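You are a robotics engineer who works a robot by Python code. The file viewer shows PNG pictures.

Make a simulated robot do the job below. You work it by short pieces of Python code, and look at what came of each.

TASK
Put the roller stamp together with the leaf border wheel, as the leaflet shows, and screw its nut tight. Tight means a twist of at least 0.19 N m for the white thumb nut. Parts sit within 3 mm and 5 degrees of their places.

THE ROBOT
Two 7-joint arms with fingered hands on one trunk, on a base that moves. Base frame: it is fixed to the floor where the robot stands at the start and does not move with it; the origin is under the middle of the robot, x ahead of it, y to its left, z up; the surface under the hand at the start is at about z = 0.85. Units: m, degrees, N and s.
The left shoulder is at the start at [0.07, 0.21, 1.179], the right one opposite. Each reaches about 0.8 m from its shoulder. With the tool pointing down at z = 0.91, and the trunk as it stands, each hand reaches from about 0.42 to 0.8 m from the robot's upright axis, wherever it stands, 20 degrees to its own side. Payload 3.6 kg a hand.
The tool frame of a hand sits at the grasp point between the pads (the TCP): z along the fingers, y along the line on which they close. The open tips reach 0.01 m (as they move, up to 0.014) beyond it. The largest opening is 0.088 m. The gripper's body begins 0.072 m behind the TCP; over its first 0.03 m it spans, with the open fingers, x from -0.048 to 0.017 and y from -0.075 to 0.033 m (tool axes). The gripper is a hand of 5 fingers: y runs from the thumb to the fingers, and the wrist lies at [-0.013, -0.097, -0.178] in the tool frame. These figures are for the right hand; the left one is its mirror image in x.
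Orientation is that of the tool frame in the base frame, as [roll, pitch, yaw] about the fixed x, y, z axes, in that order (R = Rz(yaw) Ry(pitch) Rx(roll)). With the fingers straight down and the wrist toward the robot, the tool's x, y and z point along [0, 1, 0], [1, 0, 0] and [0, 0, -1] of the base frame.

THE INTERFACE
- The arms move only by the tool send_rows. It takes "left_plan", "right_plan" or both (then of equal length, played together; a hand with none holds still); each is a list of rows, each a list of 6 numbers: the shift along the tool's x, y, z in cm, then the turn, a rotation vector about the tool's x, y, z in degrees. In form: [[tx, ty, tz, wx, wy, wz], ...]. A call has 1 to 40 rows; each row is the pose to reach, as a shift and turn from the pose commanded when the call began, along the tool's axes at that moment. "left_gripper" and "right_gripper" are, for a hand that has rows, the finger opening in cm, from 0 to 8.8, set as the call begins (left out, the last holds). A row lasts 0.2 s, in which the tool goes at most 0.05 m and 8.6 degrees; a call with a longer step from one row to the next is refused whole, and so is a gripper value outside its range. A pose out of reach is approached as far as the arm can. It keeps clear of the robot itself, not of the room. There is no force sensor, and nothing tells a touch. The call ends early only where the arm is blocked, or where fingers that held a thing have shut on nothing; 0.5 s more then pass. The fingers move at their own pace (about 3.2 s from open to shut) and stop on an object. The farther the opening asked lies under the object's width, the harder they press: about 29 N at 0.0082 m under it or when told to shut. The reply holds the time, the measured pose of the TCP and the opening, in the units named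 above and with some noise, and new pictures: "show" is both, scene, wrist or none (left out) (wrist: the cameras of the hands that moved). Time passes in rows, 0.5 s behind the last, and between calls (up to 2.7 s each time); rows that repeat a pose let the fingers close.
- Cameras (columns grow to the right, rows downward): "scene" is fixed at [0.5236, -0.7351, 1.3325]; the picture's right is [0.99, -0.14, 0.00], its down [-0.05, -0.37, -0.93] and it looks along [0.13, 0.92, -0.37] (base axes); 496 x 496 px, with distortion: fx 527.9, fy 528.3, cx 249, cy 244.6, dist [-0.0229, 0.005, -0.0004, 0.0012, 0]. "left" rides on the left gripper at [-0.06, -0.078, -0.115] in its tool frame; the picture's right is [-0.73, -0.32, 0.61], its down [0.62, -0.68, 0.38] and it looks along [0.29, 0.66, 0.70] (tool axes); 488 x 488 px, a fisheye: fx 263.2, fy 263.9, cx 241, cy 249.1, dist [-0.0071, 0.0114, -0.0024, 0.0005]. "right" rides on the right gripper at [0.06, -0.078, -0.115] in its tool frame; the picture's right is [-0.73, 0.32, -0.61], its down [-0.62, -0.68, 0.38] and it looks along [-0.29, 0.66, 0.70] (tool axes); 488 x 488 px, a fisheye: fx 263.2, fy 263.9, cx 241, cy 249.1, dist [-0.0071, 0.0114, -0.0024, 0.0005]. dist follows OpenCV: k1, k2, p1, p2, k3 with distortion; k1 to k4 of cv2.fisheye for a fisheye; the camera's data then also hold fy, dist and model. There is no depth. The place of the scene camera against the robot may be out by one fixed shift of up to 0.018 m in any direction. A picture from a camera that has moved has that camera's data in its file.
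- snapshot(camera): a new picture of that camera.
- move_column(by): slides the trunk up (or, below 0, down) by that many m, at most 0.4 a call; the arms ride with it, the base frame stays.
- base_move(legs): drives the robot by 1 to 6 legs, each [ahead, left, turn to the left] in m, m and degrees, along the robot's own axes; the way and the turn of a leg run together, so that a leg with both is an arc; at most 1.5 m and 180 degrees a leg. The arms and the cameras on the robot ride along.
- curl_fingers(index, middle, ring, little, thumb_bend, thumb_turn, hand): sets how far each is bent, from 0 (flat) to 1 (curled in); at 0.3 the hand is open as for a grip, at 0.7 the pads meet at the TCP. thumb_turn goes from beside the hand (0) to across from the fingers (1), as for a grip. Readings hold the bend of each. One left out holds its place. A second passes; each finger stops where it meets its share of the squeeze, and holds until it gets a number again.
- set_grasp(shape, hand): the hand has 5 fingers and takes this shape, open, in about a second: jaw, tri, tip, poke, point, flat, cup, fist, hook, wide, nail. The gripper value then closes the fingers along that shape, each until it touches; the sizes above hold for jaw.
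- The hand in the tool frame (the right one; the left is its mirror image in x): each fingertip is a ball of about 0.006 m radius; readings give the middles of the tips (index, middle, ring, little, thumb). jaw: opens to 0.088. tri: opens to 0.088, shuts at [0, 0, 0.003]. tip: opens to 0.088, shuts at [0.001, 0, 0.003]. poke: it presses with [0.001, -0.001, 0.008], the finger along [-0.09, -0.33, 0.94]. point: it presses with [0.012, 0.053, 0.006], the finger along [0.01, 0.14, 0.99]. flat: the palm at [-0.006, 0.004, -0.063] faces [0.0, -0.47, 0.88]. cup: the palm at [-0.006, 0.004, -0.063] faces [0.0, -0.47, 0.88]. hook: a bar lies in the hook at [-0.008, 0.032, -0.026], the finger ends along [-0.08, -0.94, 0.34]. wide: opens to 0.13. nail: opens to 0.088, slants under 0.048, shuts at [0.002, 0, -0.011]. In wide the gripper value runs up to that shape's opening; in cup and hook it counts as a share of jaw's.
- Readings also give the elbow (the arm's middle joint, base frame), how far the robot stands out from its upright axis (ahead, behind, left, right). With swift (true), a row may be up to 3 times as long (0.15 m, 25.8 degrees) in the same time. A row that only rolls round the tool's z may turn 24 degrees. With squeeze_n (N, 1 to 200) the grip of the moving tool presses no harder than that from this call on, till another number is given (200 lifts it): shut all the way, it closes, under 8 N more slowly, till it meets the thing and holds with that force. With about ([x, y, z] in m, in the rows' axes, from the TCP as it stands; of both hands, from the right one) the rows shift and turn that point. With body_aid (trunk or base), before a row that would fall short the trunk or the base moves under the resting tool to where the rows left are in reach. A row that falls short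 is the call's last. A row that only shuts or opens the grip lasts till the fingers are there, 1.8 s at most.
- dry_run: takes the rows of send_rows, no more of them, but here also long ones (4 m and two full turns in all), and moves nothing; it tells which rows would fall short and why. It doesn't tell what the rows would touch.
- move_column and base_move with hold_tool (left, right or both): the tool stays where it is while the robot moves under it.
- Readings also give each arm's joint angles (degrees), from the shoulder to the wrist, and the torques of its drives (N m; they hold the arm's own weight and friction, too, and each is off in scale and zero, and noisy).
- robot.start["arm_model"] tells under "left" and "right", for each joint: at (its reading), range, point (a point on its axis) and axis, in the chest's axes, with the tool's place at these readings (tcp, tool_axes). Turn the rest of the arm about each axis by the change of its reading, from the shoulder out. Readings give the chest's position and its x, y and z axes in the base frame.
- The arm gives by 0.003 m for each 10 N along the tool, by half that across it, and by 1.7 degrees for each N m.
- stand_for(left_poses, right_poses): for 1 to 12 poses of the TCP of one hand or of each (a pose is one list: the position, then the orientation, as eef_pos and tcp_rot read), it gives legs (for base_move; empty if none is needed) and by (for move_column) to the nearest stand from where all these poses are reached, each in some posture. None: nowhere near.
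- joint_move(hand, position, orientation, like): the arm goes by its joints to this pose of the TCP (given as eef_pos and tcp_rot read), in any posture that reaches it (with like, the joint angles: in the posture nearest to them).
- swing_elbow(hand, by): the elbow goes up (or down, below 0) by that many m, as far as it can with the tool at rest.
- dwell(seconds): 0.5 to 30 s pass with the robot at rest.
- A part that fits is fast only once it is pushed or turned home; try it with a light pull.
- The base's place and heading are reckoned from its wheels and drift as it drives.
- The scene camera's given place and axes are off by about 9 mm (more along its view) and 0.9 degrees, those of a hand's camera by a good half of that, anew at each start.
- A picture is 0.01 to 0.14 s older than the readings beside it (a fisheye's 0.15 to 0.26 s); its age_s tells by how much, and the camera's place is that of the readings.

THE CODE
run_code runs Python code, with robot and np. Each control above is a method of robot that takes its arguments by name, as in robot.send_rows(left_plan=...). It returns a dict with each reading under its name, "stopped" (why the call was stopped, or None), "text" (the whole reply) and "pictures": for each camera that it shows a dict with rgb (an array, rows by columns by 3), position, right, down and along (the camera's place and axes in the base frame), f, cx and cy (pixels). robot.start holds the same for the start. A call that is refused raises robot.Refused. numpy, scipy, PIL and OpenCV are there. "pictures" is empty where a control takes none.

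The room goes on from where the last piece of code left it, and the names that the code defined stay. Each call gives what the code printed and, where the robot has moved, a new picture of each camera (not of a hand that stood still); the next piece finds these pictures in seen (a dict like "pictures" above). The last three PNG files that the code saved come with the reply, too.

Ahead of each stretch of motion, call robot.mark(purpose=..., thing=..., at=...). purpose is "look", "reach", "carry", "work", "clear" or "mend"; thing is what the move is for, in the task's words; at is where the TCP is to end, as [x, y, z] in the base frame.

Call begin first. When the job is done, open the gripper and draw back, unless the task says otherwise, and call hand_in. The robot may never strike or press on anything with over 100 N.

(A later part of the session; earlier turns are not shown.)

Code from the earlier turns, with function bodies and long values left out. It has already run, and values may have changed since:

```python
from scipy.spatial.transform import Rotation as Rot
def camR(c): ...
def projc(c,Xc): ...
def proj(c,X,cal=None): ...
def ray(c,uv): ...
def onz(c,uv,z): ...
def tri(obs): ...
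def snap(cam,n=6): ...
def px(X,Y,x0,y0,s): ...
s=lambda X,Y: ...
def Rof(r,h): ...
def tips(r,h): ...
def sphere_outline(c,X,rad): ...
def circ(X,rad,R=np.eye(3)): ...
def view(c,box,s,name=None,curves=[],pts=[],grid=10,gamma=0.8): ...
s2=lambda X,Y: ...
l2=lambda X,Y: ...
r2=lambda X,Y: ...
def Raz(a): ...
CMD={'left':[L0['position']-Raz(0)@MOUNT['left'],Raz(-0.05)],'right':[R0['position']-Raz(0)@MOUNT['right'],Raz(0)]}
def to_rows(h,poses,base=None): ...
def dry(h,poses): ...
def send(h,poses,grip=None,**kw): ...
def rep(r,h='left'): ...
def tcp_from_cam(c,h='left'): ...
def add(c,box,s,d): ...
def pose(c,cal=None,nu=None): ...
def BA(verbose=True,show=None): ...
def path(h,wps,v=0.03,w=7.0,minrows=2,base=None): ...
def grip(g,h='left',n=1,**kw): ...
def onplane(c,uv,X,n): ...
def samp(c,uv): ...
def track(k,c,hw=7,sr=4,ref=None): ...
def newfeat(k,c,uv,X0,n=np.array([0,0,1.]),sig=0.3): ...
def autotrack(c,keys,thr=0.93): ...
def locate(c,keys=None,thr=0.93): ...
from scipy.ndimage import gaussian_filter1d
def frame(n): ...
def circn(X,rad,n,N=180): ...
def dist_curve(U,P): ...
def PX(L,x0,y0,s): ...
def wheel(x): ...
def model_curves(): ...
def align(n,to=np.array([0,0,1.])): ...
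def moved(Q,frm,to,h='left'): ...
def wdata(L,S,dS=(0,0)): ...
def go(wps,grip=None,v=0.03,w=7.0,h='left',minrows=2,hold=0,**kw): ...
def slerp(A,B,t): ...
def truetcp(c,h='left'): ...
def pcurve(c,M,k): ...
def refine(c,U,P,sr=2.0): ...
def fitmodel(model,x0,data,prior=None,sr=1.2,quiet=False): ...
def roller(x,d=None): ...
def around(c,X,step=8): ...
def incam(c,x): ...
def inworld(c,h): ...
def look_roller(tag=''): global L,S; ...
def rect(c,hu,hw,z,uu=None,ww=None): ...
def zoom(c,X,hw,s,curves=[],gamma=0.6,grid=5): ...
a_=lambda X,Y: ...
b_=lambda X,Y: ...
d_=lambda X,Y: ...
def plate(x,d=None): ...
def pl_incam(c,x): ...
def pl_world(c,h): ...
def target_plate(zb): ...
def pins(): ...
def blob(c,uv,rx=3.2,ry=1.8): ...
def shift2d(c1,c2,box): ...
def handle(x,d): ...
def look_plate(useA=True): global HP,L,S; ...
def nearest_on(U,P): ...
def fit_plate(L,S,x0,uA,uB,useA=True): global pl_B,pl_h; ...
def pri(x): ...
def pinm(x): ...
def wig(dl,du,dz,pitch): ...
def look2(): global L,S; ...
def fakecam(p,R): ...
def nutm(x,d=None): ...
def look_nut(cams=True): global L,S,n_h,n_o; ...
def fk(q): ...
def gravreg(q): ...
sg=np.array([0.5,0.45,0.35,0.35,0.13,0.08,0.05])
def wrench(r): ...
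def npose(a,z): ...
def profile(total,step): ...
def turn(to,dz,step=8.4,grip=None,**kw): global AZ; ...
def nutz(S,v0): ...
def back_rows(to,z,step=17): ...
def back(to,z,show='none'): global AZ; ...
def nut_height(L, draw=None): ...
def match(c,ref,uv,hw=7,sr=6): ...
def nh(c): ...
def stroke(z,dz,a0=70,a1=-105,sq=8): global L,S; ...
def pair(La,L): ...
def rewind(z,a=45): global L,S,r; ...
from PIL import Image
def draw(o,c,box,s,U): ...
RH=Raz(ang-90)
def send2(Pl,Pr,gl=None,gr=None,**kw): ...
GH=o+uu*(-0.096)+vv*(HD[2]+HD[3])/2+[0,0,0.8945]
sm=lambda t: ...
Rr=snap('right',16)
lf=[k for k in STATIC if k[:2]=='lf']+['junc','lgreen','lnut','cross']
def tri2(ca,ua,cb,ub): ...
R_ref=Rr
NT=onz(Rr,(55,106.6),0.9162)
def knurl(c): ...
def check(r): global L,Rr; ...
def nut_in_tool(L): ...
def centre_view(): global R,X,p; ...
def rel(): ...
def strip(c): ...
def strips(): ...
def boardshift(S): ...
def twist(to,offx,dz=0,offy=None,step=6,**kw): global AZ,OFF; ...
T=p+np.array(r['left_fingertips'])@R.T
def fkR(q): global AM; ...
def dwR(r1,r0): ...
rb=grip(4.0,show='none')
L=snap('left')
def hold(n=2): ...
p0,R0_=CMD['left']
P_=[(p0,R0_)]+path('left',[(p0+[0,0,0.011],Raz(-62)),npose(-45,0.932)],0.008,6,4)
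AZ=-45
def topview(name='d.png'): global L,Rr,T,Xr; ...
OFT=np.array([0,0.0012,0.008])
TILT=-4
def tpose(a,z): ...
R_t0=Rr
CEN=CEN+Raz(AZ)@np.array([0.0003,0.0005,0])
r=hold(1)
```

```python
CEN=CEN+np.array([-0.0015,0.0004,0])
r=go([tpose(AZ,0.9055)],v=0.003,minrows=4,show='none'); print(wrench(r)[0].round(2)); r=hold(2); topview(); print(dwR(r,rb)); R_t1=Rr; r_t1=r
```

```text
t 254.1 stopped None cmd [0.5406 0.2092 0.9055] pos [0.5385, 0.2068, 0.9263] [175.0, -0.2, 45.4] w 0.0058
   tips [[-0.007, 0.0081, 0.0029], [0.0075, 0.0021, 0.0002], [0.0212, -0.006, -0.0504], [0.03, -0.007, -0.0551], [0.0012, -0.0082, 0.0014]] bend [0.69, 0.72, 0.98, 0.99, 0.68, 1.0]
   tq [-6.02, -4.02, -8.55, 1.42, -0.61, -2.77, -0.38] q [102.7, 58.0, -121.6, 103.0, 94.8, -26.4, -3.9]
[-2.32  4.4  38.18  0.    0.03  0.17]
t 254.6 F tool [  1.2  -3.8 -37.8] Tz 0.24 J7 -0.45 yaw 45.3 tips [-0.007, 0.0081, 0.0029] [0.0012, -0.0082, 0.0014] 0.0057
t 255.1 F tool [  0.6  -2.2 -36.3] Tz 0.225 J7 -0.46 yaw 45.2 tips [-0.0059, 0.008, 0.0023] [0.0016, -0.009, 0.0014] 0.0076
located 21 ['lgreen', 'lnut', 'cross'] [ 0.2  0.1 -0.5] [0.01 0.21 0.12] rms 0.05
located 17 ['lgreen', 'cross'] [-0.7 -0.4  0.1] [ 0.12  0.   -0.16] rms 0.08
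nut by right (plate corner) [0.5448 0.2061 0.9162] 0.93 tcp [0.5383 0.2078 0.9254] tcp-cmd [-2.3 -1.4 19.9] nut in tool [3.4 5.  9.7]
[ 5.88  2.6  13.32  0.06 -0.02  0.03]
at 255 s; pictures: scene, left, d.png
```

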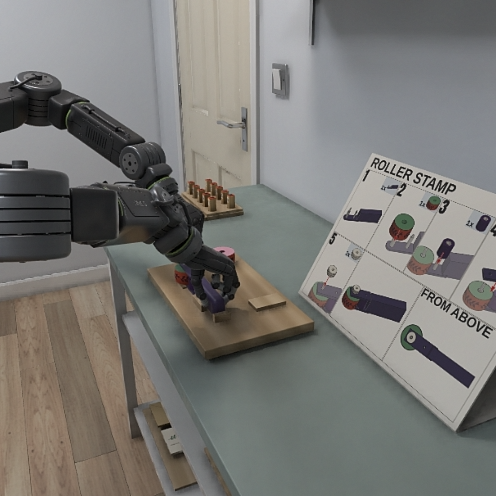

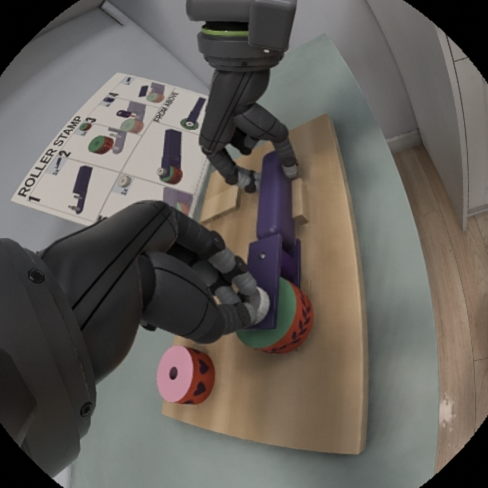

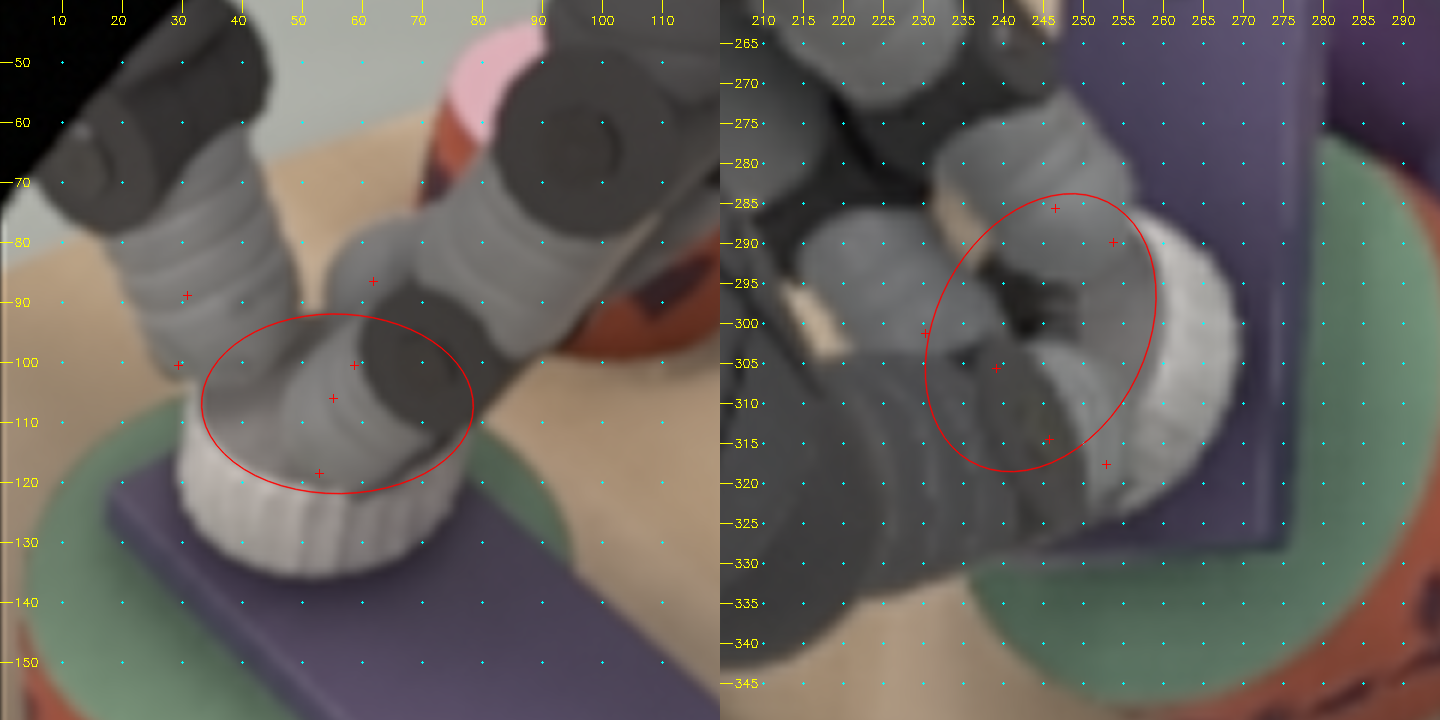

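```python
def ttwist(to,z=None,dc=None,step=5):
    global AZ,CEN
    z0=CMD['left'][0][2]; z=z0 if z is None else z; C0=CEN.copy(); dc=np.zeros(3) if dc is None else np.array(dc); P_=[]
    for f in profile(to-AZ,step):
        CEN=C0+dc*f; P_.append(tpose(AZ+(to-AZ)*f,z0+(z-z0)*f))
    r=send('left',P_,show='none');AZ=to;w=wrench(r)[0];print('F tool',(w[:3]@Raz(AZ)).round(1),'Tz',w[5].round(3));return r
def strip2(c):
    uB,sc=match(c,R_ref,(20,124),6,12); uH,s2_=match(c,R_ref,(50,136),5,10)
    X=NT+onz(R_ref,uB,0.904)-onz(R_ref,(20,124),0.904)+[-0.0006,-0.0002,0]
    cam=pose(R_ref)[1]; a0=np.arctan2(*(cam-NT)[1::-1]); A=a0+np.radians(np.arange(-60,61,0.125))
    im=np.stack([samp(c,proj(R_ref,X+np.c_[0.0118*np.cos(A),0.0118*np.sin(A),-h+0*A])) for h in np.linspace(-0.001,0.009,70)]).mean(2)
    I=im[25:55].mean(0);I=(I-gaussian_filter1d(I,50))*np.exp(-(np.degrees(A-a0)/25)**2); z=np.sum(I*np.exp(22j*(A-a0)))
    print('corner',uB,'knurl phase',round(np.degrees(np.angle(z))/22,1),'amp',round(abs(z)))
    g=(im-gaussian_filter1d(im,60,axis=1))*7+128; g=np.repeat(np.clip(g,0,255)[:,:,None],3,2).astype(np.uint8); g[:,::80]=[255,0,0]; return g
TS=[R_t0,R_t1]
r=ttwist(-57); r=hold(2); topview(); TS.append(Rr)
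Image.fromarray(np.vstack([strip2(c) for c in TS])).save('a.png')
```

```text
t 257.0 stopped None cmd [0.5409 0.2094 0.9055] pos [0.5396, 0.2079, 0.9264] [175.0, -0.1, 33.4] w 0.0066
   tips [[-0.0065, 0.0088, 0.0026], [0.008, 0.0051, 0.0009], [0.0212, -0.0039, -0.0548], [0.0313, -0.0044, -0.0599], [-0.0006, -0.0082, 0.0021]] bend [0.68, 0.71, 1.0, 1.0, 0.68, 1.0]
   tq [-5.09, -3.99, -8.85, 1.58, -1.39, -2.32, -0.47] q [95.7, 58.0, -112.3, 97.0, 112.9, -33.9, -32.5]
F tool [  1.5  -5.2 -38.1] Tz 0.279
t 257.6 F tool [  0.3  -6.6 -37.2] Tz 0.195 J7 -0.41 yaw 33.5 tips [-0.0074, 0.0085, 0.0021] [-0.0009, -0.0067, 0.0017] 0.0059
t 258.1 F tool [ -0.9  -7.5 -36.9] Tz 0.227 J7 -0.46 yaw 33.3 tips [-0.0073, 0.0072, 0.0015] [0.0006, -0.0067, 0.0023] 0.006
located 16 ['lgreen', 'lnut', 'cross'] [-0.  -0.  -0.1] [-0.06  0.02  0.03] rms 0.07
located 17 ['lgreen', 'cross'] [-0.9 -1.1 -0.8] [ 0.14  0.1  -0.13] rms 0.09
nut by right (plate corner) [0.545  0.207  0.9162] 0.95 tcp [0.5383 0.2092 0.9251] tcp-cmd [-2.6 -0.2 19.6] nut in tool [4.3 4.7 9.4]
corner [ 17.5 124.5] knurl phase -5.9 amp 861
corner [ 20.5  123.25] knurl phase -7.5 amp 1061
corner [ 20.  122.5] knurl phase -6.7 amp 1065
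at 258 s; pictures: scene, left, d.png, a.png
```

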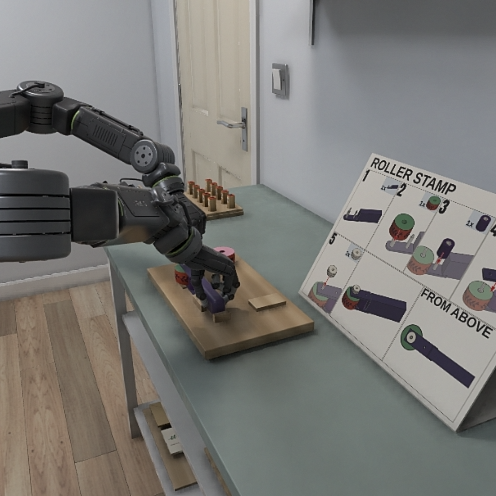

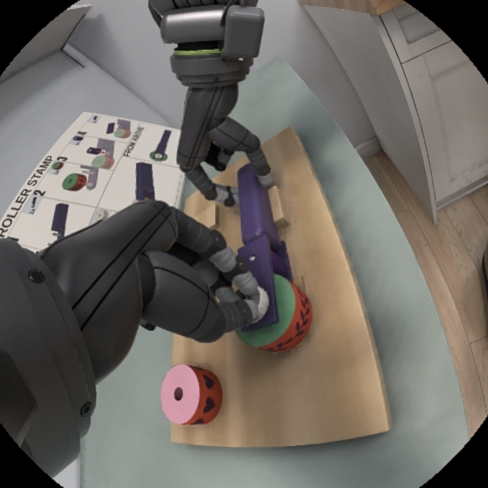

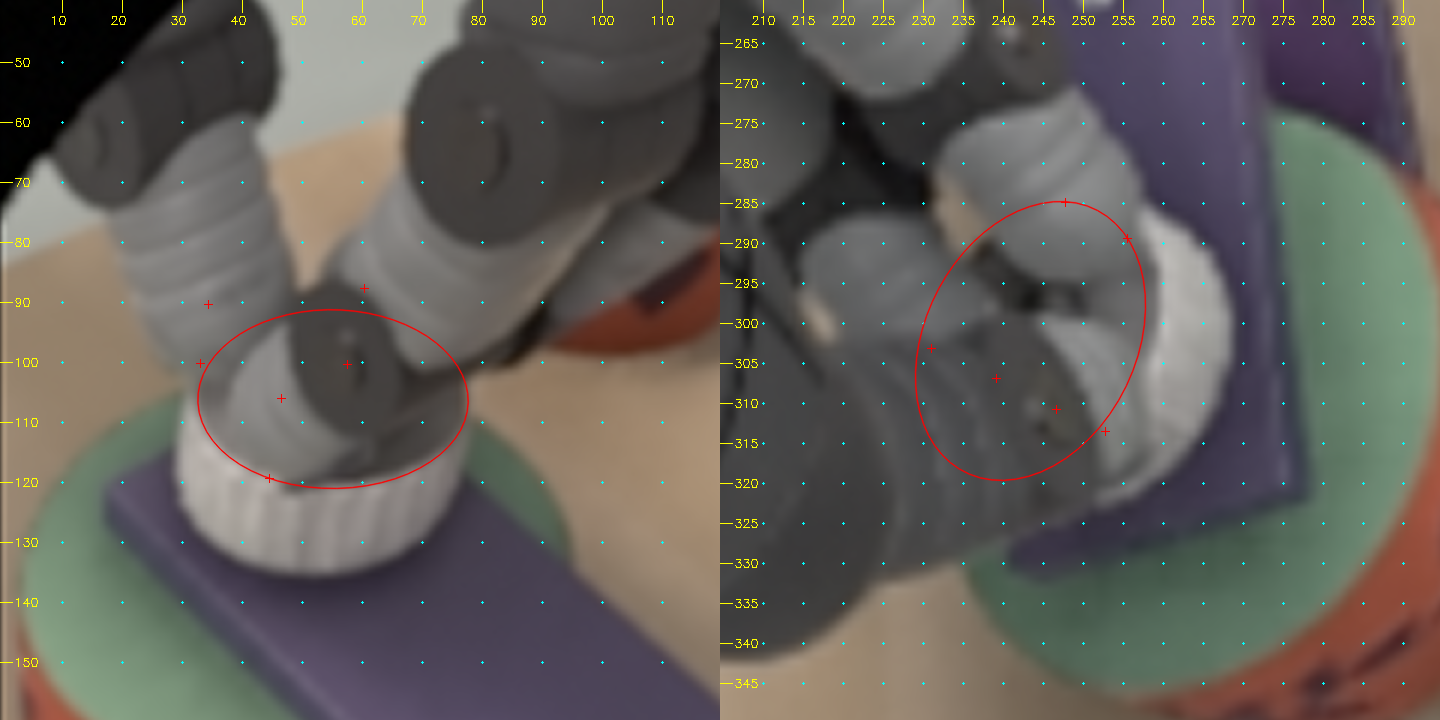

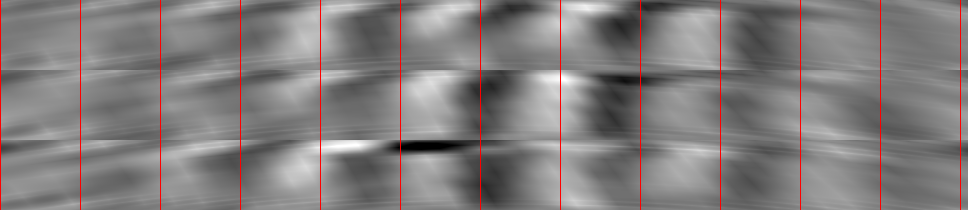

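```python
robot.mark(purpose='mend',thing='white thumb nut',at=[0.541,0.209,0.95])
p0,R0_=CMD['left']
Pl=[(np.r_[p0[:2],z],R0_) for z in (0.930,0.940,0.946,0.949,0.950)]
Pr=[(np.r_[GH[:2],z],RH) for z in (0.890,0.8925,0.8935,0.8938,0.894)]
r=send2(Pl,Pr,1.3,4.6,show='none')
L=snap('left');Rr=snap('right',16);S=snap('scene',12); TS.append(Rr); R_end=Rr
Image.fromarray(np.vstack([strip2(c) for c in TS])).save('a.png')
view(L,(170,0,330,200),5,'b.png',gamma=0.5,grid=20)
Image.fromarray(Rr['rgb'].astype(np.uint8)).resize((976,976),Image.BICUBIC).save('c.png')
PALM=np.array([0.006,0.004,-0.063]); PN_=np.array([0,-0.47,0.88]); PN_/=np.linalg.norm(PN_)
def Rpalm(a,roll=12,up=2):
    return Raz(a)@Rot.from_rotvec([0,-roll,0],degrees=True).as_matrix()@Rot.from_rotvec([-28.1-up,0,0],degrees=True).as_matrix()
NC=np.array([0.5435,0.2068,0.9162])
def ppose(a,h=0,t=0,roll=12):
    R=Rpalm(a,roll); n=R@PN_; return (NC+Raz(a)@np.array([0.008,t,0])+[0,0,0.0038*np.tan(np.radians(roll))]-h*n-R@PALM,R)
print(Raz(0).T@Rpalm(0)@PN_, Raz(0).T@Rpalm(0)@np.array([1,0,0]), Raz(0).T@Rpalm(0)@(np.array([0.013,-0.097,-0.178])-PALM), Raz(0).T@Rpalm(0)@(np.array([-0.06,-0.078,-0.115])-PALM))
P_=path('left',[ppose(-50,0.06)],0.03,7)+[ppose(-50,0.03),ppose(-50,0),ppose(-50,-0.035)]+[ppose(a,-0.035,0.008) for a in range(-56,-111,-6)]
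print(len(P_),ppose(-50,0.06)[0],ppose(-50,0)[0]);print(dry('left',P_)['text'][:700])
```

```text
t 260.7 stopped None cmd [0.5409 0.2094 0.95  ] pos [0.54, 0.2067, 0.9511] [175.8, 0.0, 33.0] w 0.0139
   tips [[-0.0079, 0.0124, 0.0027], [0.0075, 0.0111, 0.0026], [0.0214, -0.0055, -0.0471], [0.0295, -0.0065, -0.0525], [0.0007, -0.0128, 0.002]] bend [0.64, 0.64, 0.95, 0.96, 0.64, 1.0]
   tq [11.41, -1.45, 5.79, -0.36, 0.01, 0.58, 0.04] q [100.4, 59.1, -113.2, 99.5, 112.7, -36.9, -29.8]
t 260.7 stopped None cmd [0.5851 0.0763 0.894 ] pos [0.586, 0.0746, 0.8936] [180.0, 0.0, 106.7] w 0.045
   tips [[0.0071, 0.0289, 0.0031], [-0.007, 0.0278, 0.003], [-0.0207, -0.0053, -0.0475], [-0.0311, -0.0077, -0.0521], [-0.0001, -0.0301, 0.0021]] bend [0.49, 0.5, 0.95, 0.96, 0.5, 1.0]
   tq [14.29, -0.87, 4.61, -0.35, -0.45, 0.15, -0.16] q [90.1, 6.8, -109.3, 79.0, 56.3, -54.1, 73.0]
corner [ 17.5 124.5] knurl phase -5.9 amp 861
corner [ 20.5  123.25] knurl phase -7.5 amp 1061
corner [ 20.  122.5] knurl phase -6.7 amp 1065
corner [ 17.   123.75] knurl phase -7.3 amp 926
[-0.2078  0.0348  0.9776] [0.9781 0.     0.2079] [ 0.017  -0.1451 -0.0463] [-0.0638 -0.097  -0.0175]
20 [0.5624 0.1887 0.9216] [0.5542 0.1791 0.863 ]
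left hand would fall short: row 19, 20 (row 19: joint 5, 6 at its end (1 is at the shoulder); short by 0.003 m and 5.0 degrees; no clear posture reaches the last pose from here; it does with the base 0.1 m ahead and 0.0 to the left; it does with the tool turned by [8.0, -13.0, 3.0] degrees about the base axes; with body_aid the robot looks for a place from which the rows are in reach)
left fingertips at the last pose, as now bent (base frame): [[0.503, 0.167, 0.836], [0.518, 0.162, 0.832], [0.55, 0.194, 0.863], [0.56, 0.194, 0.864], [0.516, 0.186, 0.822]]
at 261 s; pictures: scene, right, left, a.png, b.png, c.png
```

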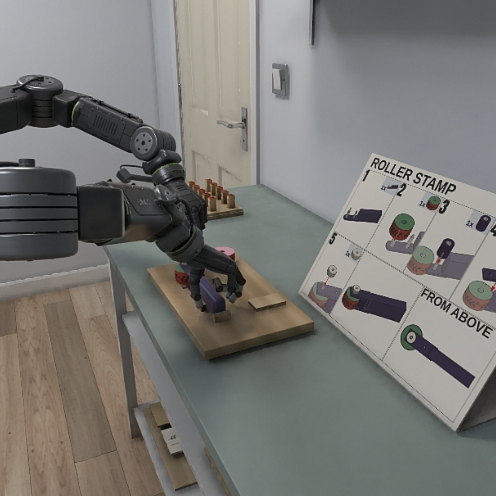

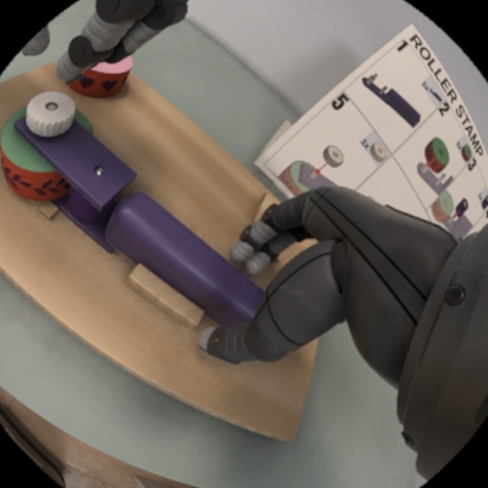

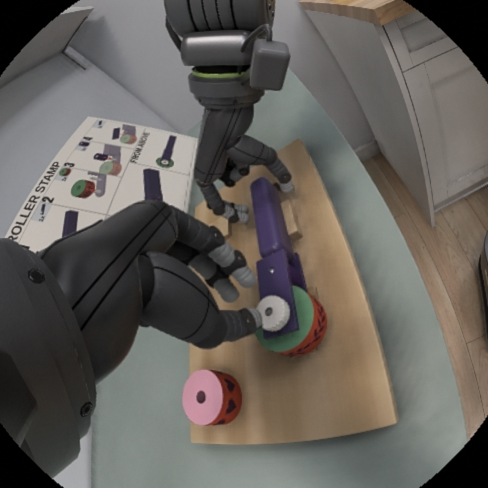

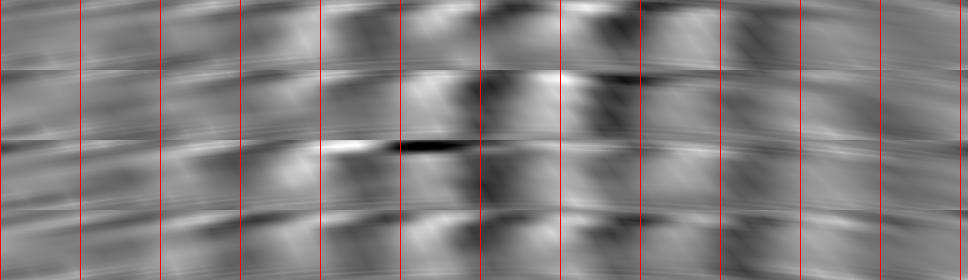

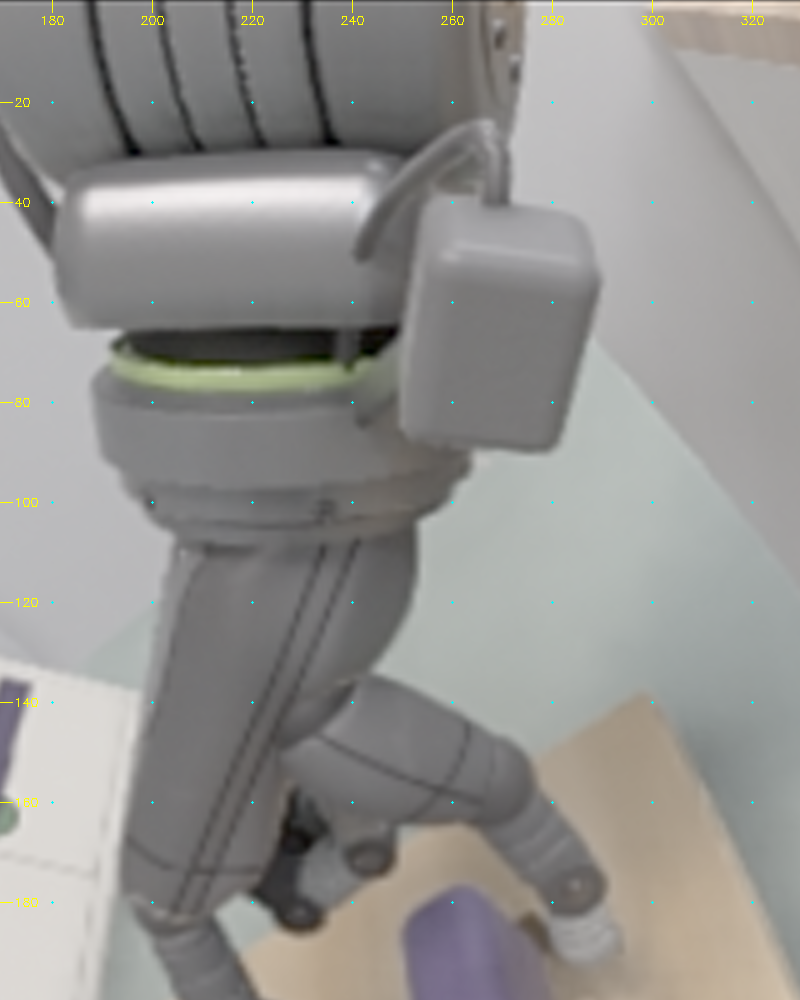

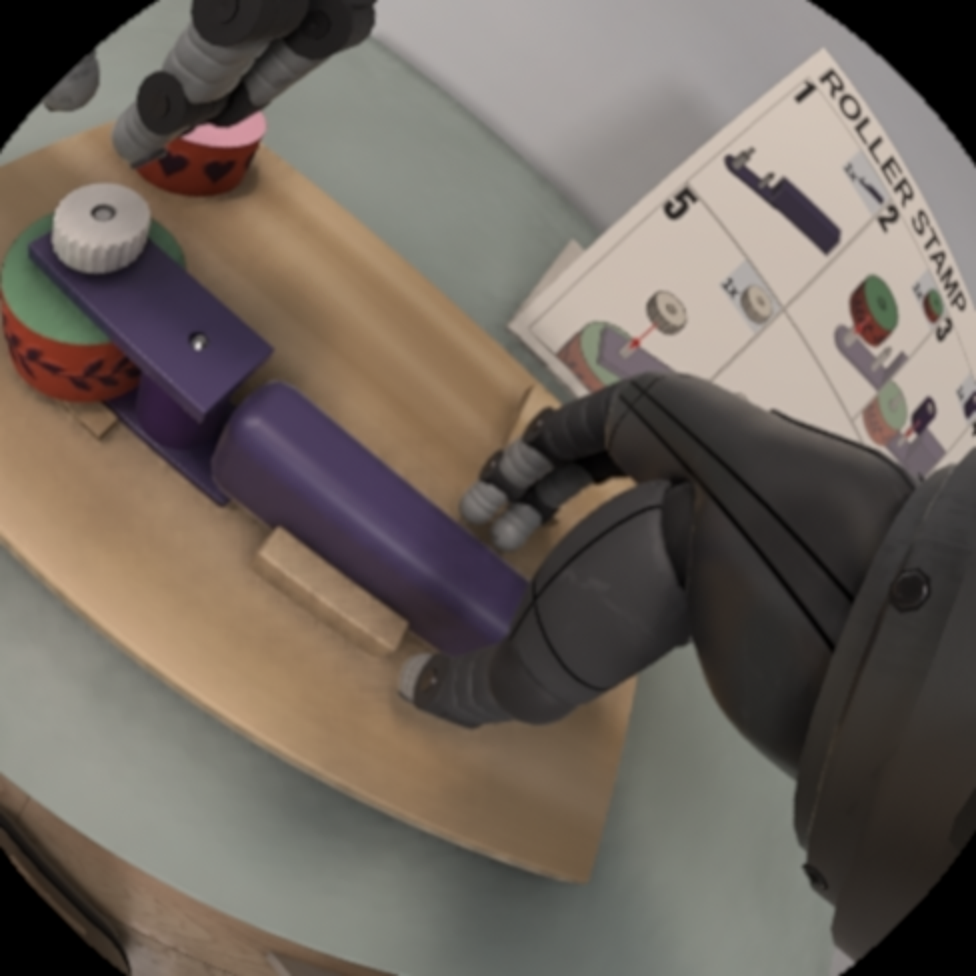

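```python
locate(R_end,lf,0.88); Xr=onz(R_end,match(R_end,R_ref,(55,106.6),7,12)[0],0.9162); print(Xr); NC=Xr+[0.0005,0,0]
robot.mark(purpose='reach',thing='white thumb nut',at=ppose(-55,0)[0].round(4).tolist())
Pr=path('right',[(GH+[0.002,-0.008,0.05],RH),((0.555,-0.125,1.11),Raz(0))],0.035,7); n=len(Pr)
Pl=path('left',[ppose(-55,0.085)],0.03,7,minrows=n); print(len(Pl),n)
assert 'every row' in robot.dry_run(left_plan=to_rows('left',Pl),right_plan=to_rows('right',Pr))['text']
r=send2(Pl,Pr,show='none'); AZ=-55
r=robot.set_grasp(shape='flat',hand='left'); r=robot.dwell(seconds=0.5); rep(r); r_h0=r
L=snap('left');S=snap('scene',24)
Tt=np.array(r['left_fingertips']); print('tips below palm plane',((Tt-PALM)@PN_*1000).round(1)); print(((Tt-PALM)@(Raz(0).T@Rpalm(0)).T*1000).round(1))
p,R=tcp_from_cam(L); fw=np.cross(PN_,[1,0,0]); 
sq=lambda d:np.array([p+R@(PALM+d*PN_+0.0118*(np.cos(t)*np.array([1,0,0])+np.sin(t)*fw)) for t in np.linspace(0,2*np.pi,40)])
view(L,(0,100,400,488),2.5 if False else 2,'a.png',[sq(0),sq(0.01),sq(0.02)],gamma=0.5,grid=40)
view(S,(130,170,280,320),7,'b.png',[sq(0)],list(p+Tt@R.T),gamma=0.6,grid=10)
```

```text
located 16 ['lgreen', 'cross'] [-1.  -1.4 -0.3] [ 0.15  0.1  -0.15] rms 0.1
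[0.5446 0.2062 0.9162]
15 15
t 264.1 stopped None cmd [0.5661 0.1902 0.9461] pos [0.5645, 0.1893, 0.9467] [149.9, 12.1, 34.8] w 0.0139
   tips [[-0.0079, 0.0124, 0.0027], [0.0075, 0.0111, 0.0026], [0.0214, -0.0055, -0.0471], [0.0295, -0.0065, -0.0525], [0.0007, -0.0128, 0.002]] bend [0.64, 0.64, 0.95, 0.96, 0.64, 1.0]
   tq [11.05, 2.91, 6.12, 1.04, 0.19, 0.35, 0.03] q [66.7, 61.4, -80.9, 90.9, 143.9, -31.1, -61.4]
t 264.1 stopped None cmd [ 0.555 -0.125  1.11 ] pos [0.5555, -0.1249, 1.1104] [180.0, -0.2, 89.9] w 0.045
   tips [[0.0071, 0.0289, 0.0031], [-0.007, 0.0278, 0.003], [-0.0207, -0.0053, -0.0475], [-0.0311, -0.0077, -0.0521], [-0.0001, -0.0301, 0.0021]] bend [0.5, 0.5, 0.95, 0.96, 0.5, 1.0]
   tq [12.62, -2.33, 5.01, -2.48, -0.47, 0.11, -0.09] q [122.0, 39.0, -109.7, 105.9, 79.2, -69.1, 69.7]
t 265.5 stopped None cmd [0.5661 0.1902 0.9461] pos [0.5644, 0.1893, 0.9466] [149.9, 12.1, 34.9] w 0.0001
   tips [[-0.009, 0.0803, -0.0188], [0.0089, 0.0889, -0.0161], [0.0274, 0.0814, -0.0194], [0.0461, 0.0628, -0.0303], [-0.0335, 0.047, -0.0396]] bend [0.0, 0.0, 0.01, 0.01, 0.32, 0.03]
   tq [11.45, 2.53, 6.1, 0.96, 0.3, 0.25, -0.02] q [66.7, 61.4, -81.0, 90.9, 143.9, -31.1, -61.3]
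tips below palm plane [3.  1.4 2.  1.1 0.4]
[[-14.7  88.2  -3.1]
 [  3.3  97.   -1.4]
 [ 21.2  88.8   3.4]
 [ 39.5  67.3   7.2]
 [-38.4  48.9  -9.5]]
at 266 s; pictures: scene, right, left, a.png, b.png
```

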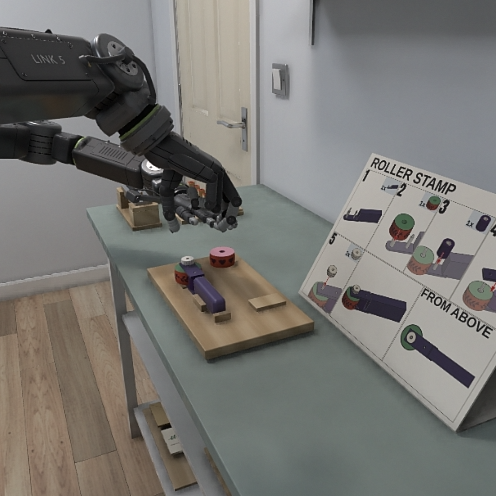

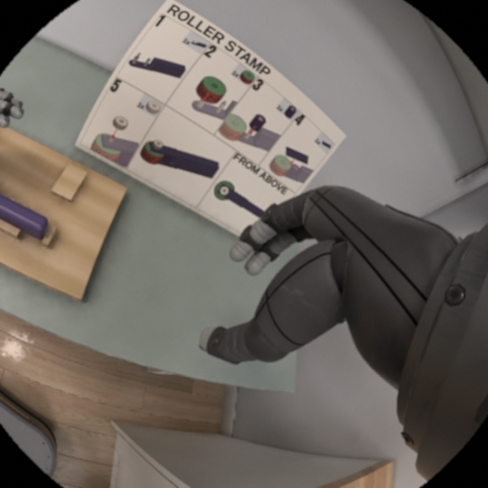

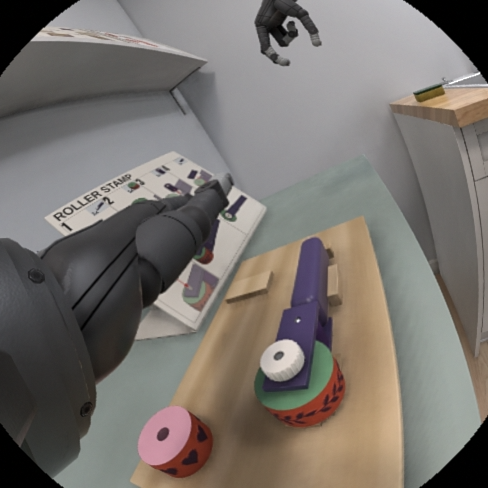

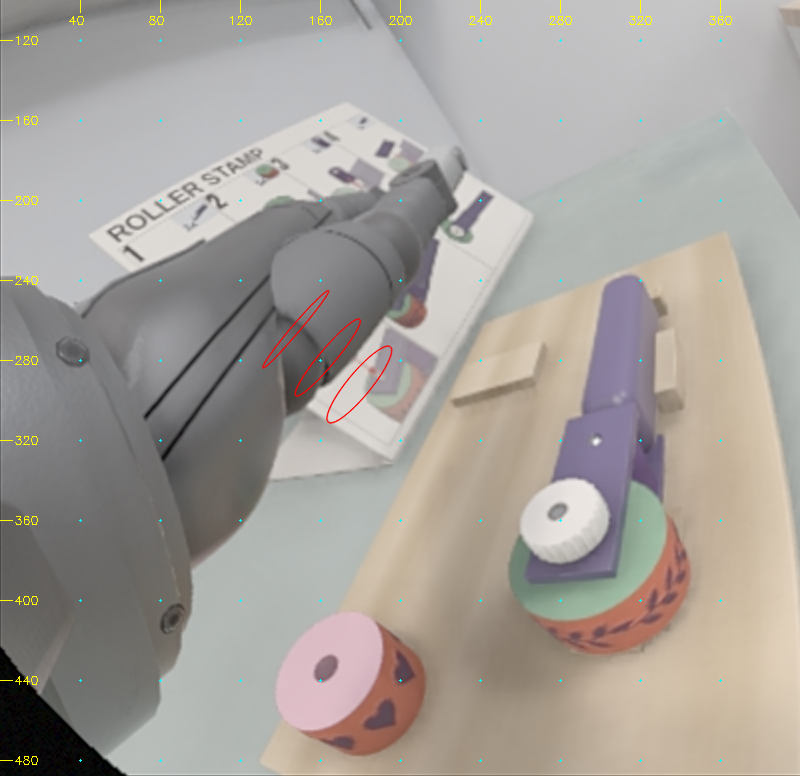

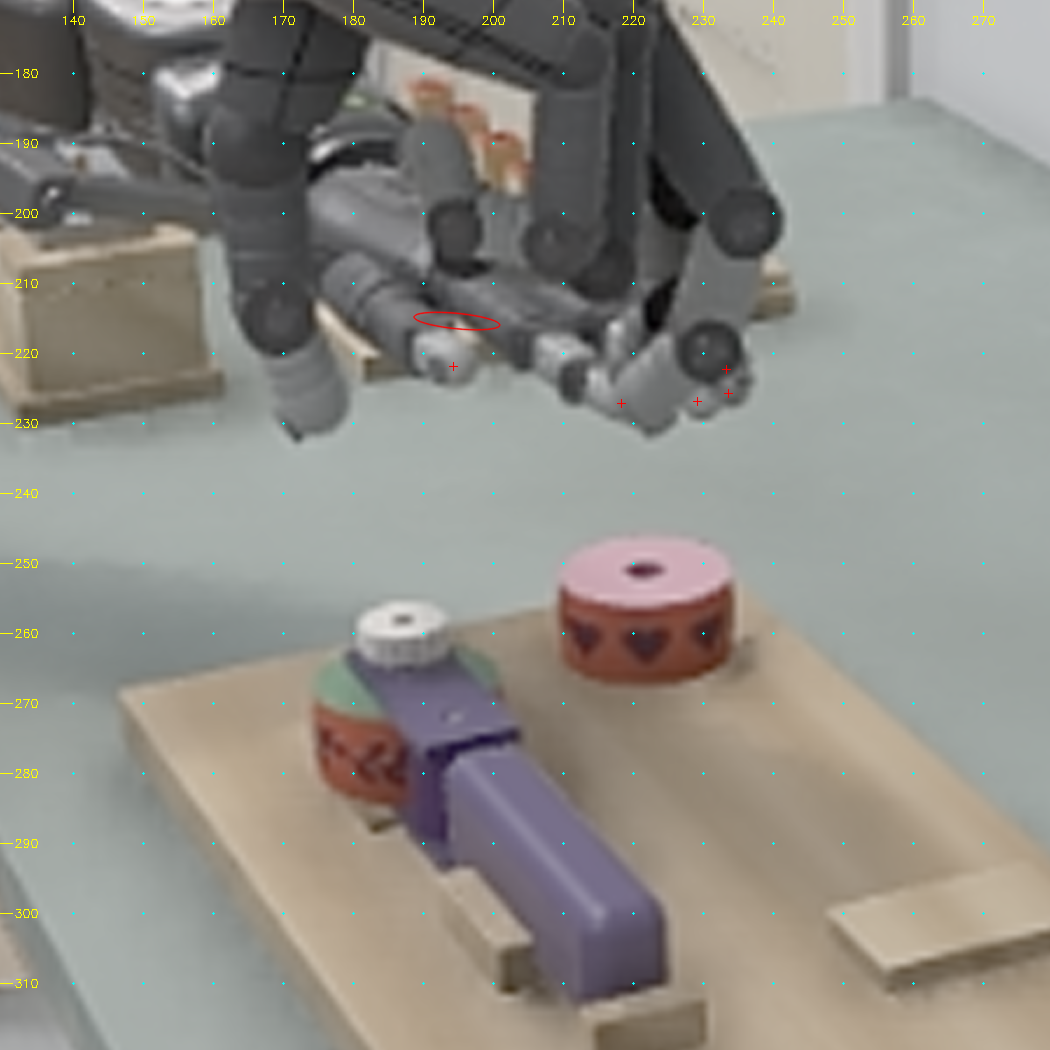

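```python
UP=4; ROLL=12; LAT=0.001; FWD=-0.002
uv=blob(L,(279.3,355.5)) if False else (279.3,355.5); print('nut by left',onz(L,uv,0.9162),NC)
def ppose(a,h=0,d=(0,0,0)):
    R=Rpalm(a,ROLL,UP); n=R@PN_; return (NC+Raz(a)@np.array([LAT,FWD,0])+np.array(d)+[0,0,0.0023]-h*n-R@PALM,R)
E0=wrench(r_h0)[1]
def pw(r,quiet=False):
    q=r['left_joint angles']; e=wrench(r)[1]-E0; J=fk(q)[1].copy()
    R=Rot.from_euler('xyz',r['left_tcp_rot'],degrees=True).as_matrix(); c=R@PALM
    J[:3]+=np.cross(J[3:].T,c).T
    A=np.r_[-J.T/sg[:,None],np.diag(1/np.array([100,100,100,1.,1.,0.5]))]; w=np.linalg.lstsq(A,np.r_[e/sg,np.zeros(6)],rcond=None)[0]
    n=-R@PN_; N=w[:3]@n; ex=R[:,0]; ey=np.cross(-n,ex); cop=np.cross(n,w[3:])/max(N,3)
    nu=(NC-[0.0012,0,0]-np.array(r['left_eef_pos'])-c)
    if not quiet: print('t',r['time'],r['stopped'],'N %.1f lateral %.1f forward %.1f'%(N,w[:3]@ex,w[:3]@ey),'|F| %.1f'%np.linalg.norm(w[:3]),'cop mm',(np.array([cop@ex,cop@ey])*1000).round(1),'Tn %.2f'%(w[3:]@n),'nut rel palm',(np.array([nu@ex,nu@ey,-nu@n])*1000).round(1),'tq',r['left_joint torques'],'bend',r['left_bend'])
    return w
r=go([ppose(AZ,0.03),ppose(AZ,0.006)],v=0.015,show='none'); pw(r)
r=go([ppose(AZ,-0.004)],v=0.003,show='none'); pw(r)
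r=robot.dwell(seconds=0.5); pw(r)
def palmview():
    global L,S
    L=snap('left');S=snap('scene',24); M=nutm(np.r_[NC-[0.0012,0,0],0,0])
    view(L,(100,170,280,370),5,'a.png',[M['top'],M['bot']],gamma=0.5,grid=10)
    view(S,(150,220,250,320),10,'b.png',[M['top'],M['bot']],gamma=0.5,grid=10)
palmview()
```

```text
nut by left [0.543  0.2056 0.9162] [0.5451 0.2062 0.9162]
t 267.5 stopped None cmd [0.5485 0.1748 0.8713] pos [0.5479, 0.1719, 0.8719] [148.1, 12.0, 35.4] w 0.0001
   tips [[-0.009, 0.0803, -0.0188], [0.0089, 0.0889, -0.0161], [0.0274, 0.0814, -0.0194], [0.0461, 0.0628, -0.0303], [-0.0333, 0.0467, -0.0404]] bend [0.0, 0.0, 0.01, 0.01, 0.7, 0.0]
   tq [10.56, 3.94, 5.44, 1.84, 0.19, 0.24, -0.02] q [47.5, 57.2, -68.2, 89.3, 142.1, -27.8, -70.4]
t 267.5 None N 0.9 lateral -0.5 forward -1.5 |F| 1.8 cop mm [-10.7  26. ] Tn -0.05 nut rel palm [ 1.  -1.   8.8] tq [10.56, 3.94, 5.44, 1.84, 0.19, 0.24, -0.02] bend [0.0, 0.0, 0.01, 0.01, 0.7, 0.0]
t 269.0 stopped None cmd [0.5472 0.173  0.8616] pos [0.5465, 0.1724, 0.8639] [148.3, 12.0, 35.4] w 0.0001
   tips [[-0.0099, 0.0795, -0.0189], [0.0089, 0.0889, -0.0161], [0.0274, 0.0814, -0.0194], [0.0461, 0.0628, -0.0303], [-0.0333, 0.0467, -0.0404]] bend [0.0, 0.0, 0.01, 0.01, 0.7, 0.0]
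   tq [10.14, 4.57, 4.52, 2.07, 0.09, 0.11, -0.01] q [44.0, 56.0, -64.5, 88.3, 139.3, -28.7, -69.9]
t 269.0 None N 1.4 lateral 0.7 forward -0.4 |F| 1.6 cop mm [-22.5  91.6] Tn -0.20 nut rel palm [0.2 0.6 1. ] tq [10.14, 4.57, 4.52, 2.07, 0.09, 0.11, -0.01] bend [0.0, 0.0, 0.01, 0.01, 0.7, 0.0]
t 269.5 None N 1.9 lateral -1.0 forward -1.2 |F| 2.5 cop mm [16.4 75.4] Tn 0.11 nut rel palm [0.3 0.6 0.7] tq [10.0, 4.25, 4.66, 1.74, 0.09, 0.03, -0.02] bend [0.0, 0.0, 0.01, 0.01, 0.7, 0.0]
at 270 s; pictures: scene, left, a.png, b.png
```

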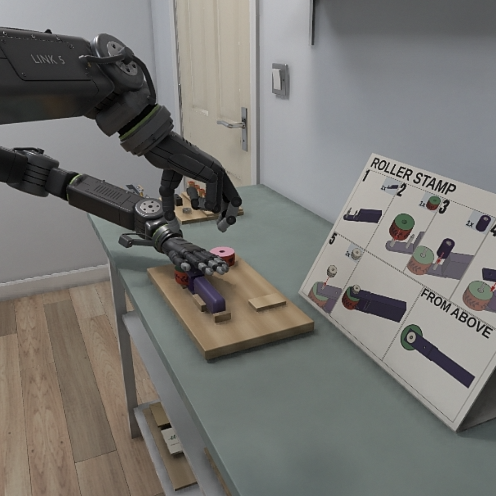

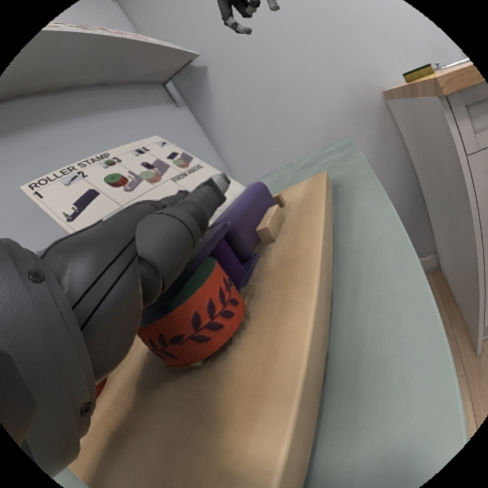

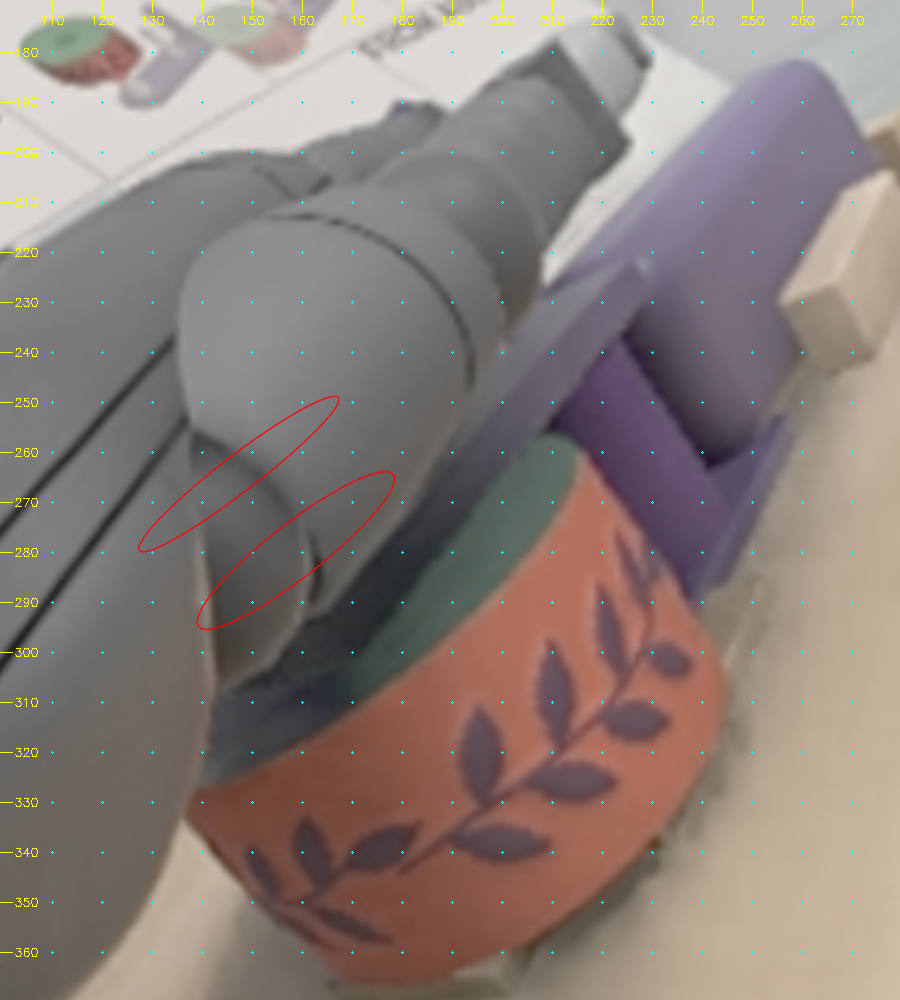

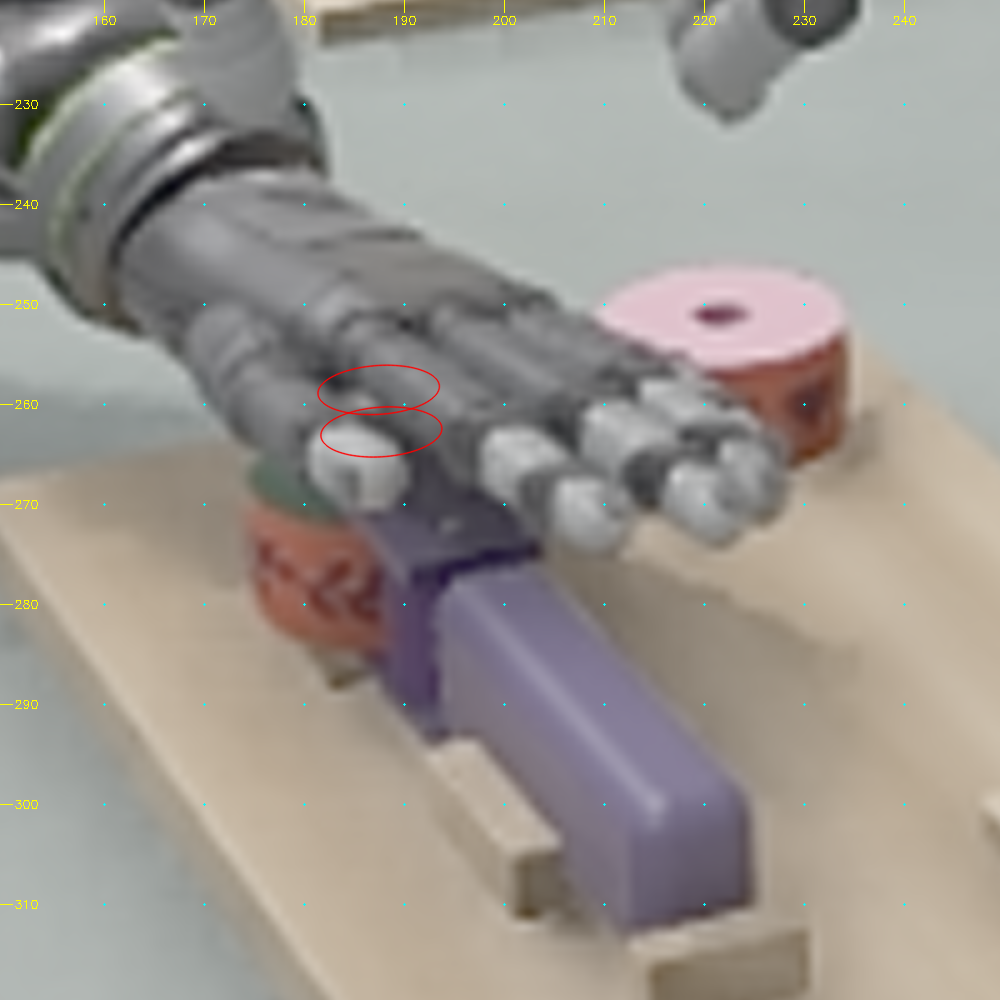

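```python
robot.mark(purpose='work',thing='white thumb nut',at=ppose(-80,0)[0].round(4).tolist())
L_q0=L;S_q0=S
HH=-0.015
r=go([ppose(AZ,HH)],v=0.003,show='none'); pw(r)
r=robot.dwell(seconds=0.5); pw(r); palmview()
print([match(L,L_q0,u_,8,10) for u_ in [(213,305),(228,224),(262,235),(328,172)]])
```

```text
t 271.0 stopped None cmd [0.5458 0.1711 0.8508] pos [0.5461, 0.1718, 0.861] [148.3, 11.3, 35.2] w 0.0001
   tips [[-0.0104, 0.0821, -0.0206], [0.0089, 0.0889, -0.0161], [0.0274, 0.0814, -0.0194], [0.0461, 0.0628, -0.0303], [-0.0333, 0.0467, -0.0404]] bend [0.0, 0.0, 0.01, 0.01, 0.7, 0.0]
   tq [-0.07, 2.33, -4.81, -0.34, -1.32, -1.15, 0.07] q [43.7, 55.6, -64.3, 87.9, 138.8, -28.7, -70.4]
t 271.0 None N 22.8 lateral -1.6 forward -2.2 |F| 23.0 cop mm [13.7 29.1] Tn 0.19 nut rel palm [ 0.8  0.5 -1.9] tq [-0.07, 2.33, -4.81, -0.34, -1.32, -1.15, 0.07] bend [0.0, 0.0, 0.01, 0.01, 0.7, 0.0]
t 271.5 None N 21.3 lateral 1.2 forward 0.3 |F| 21.3 cop mm [ 6.3 28.4] Tn -0.23 nut rel palm [ 0.7  0.2 -1.9] tq [-0.06, 3.21, -4.6, 0.12, -1.28, -1.08, 0.06] bend [0.0, 0.0, 0.01, 0.01, 0.7, 0.0]
[(array([209.25, 301.5 ]), np.float32(0.99475235)), (array([224.75, 221.5 ]), np.float32(0.9916807)), (array([259.25, 232.25]), np.float32(0.9881256)), (array([325.75, 169.25]), np.float32(0.95838875))]
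at 271 s; pictures: scene, a.png, b.png
```

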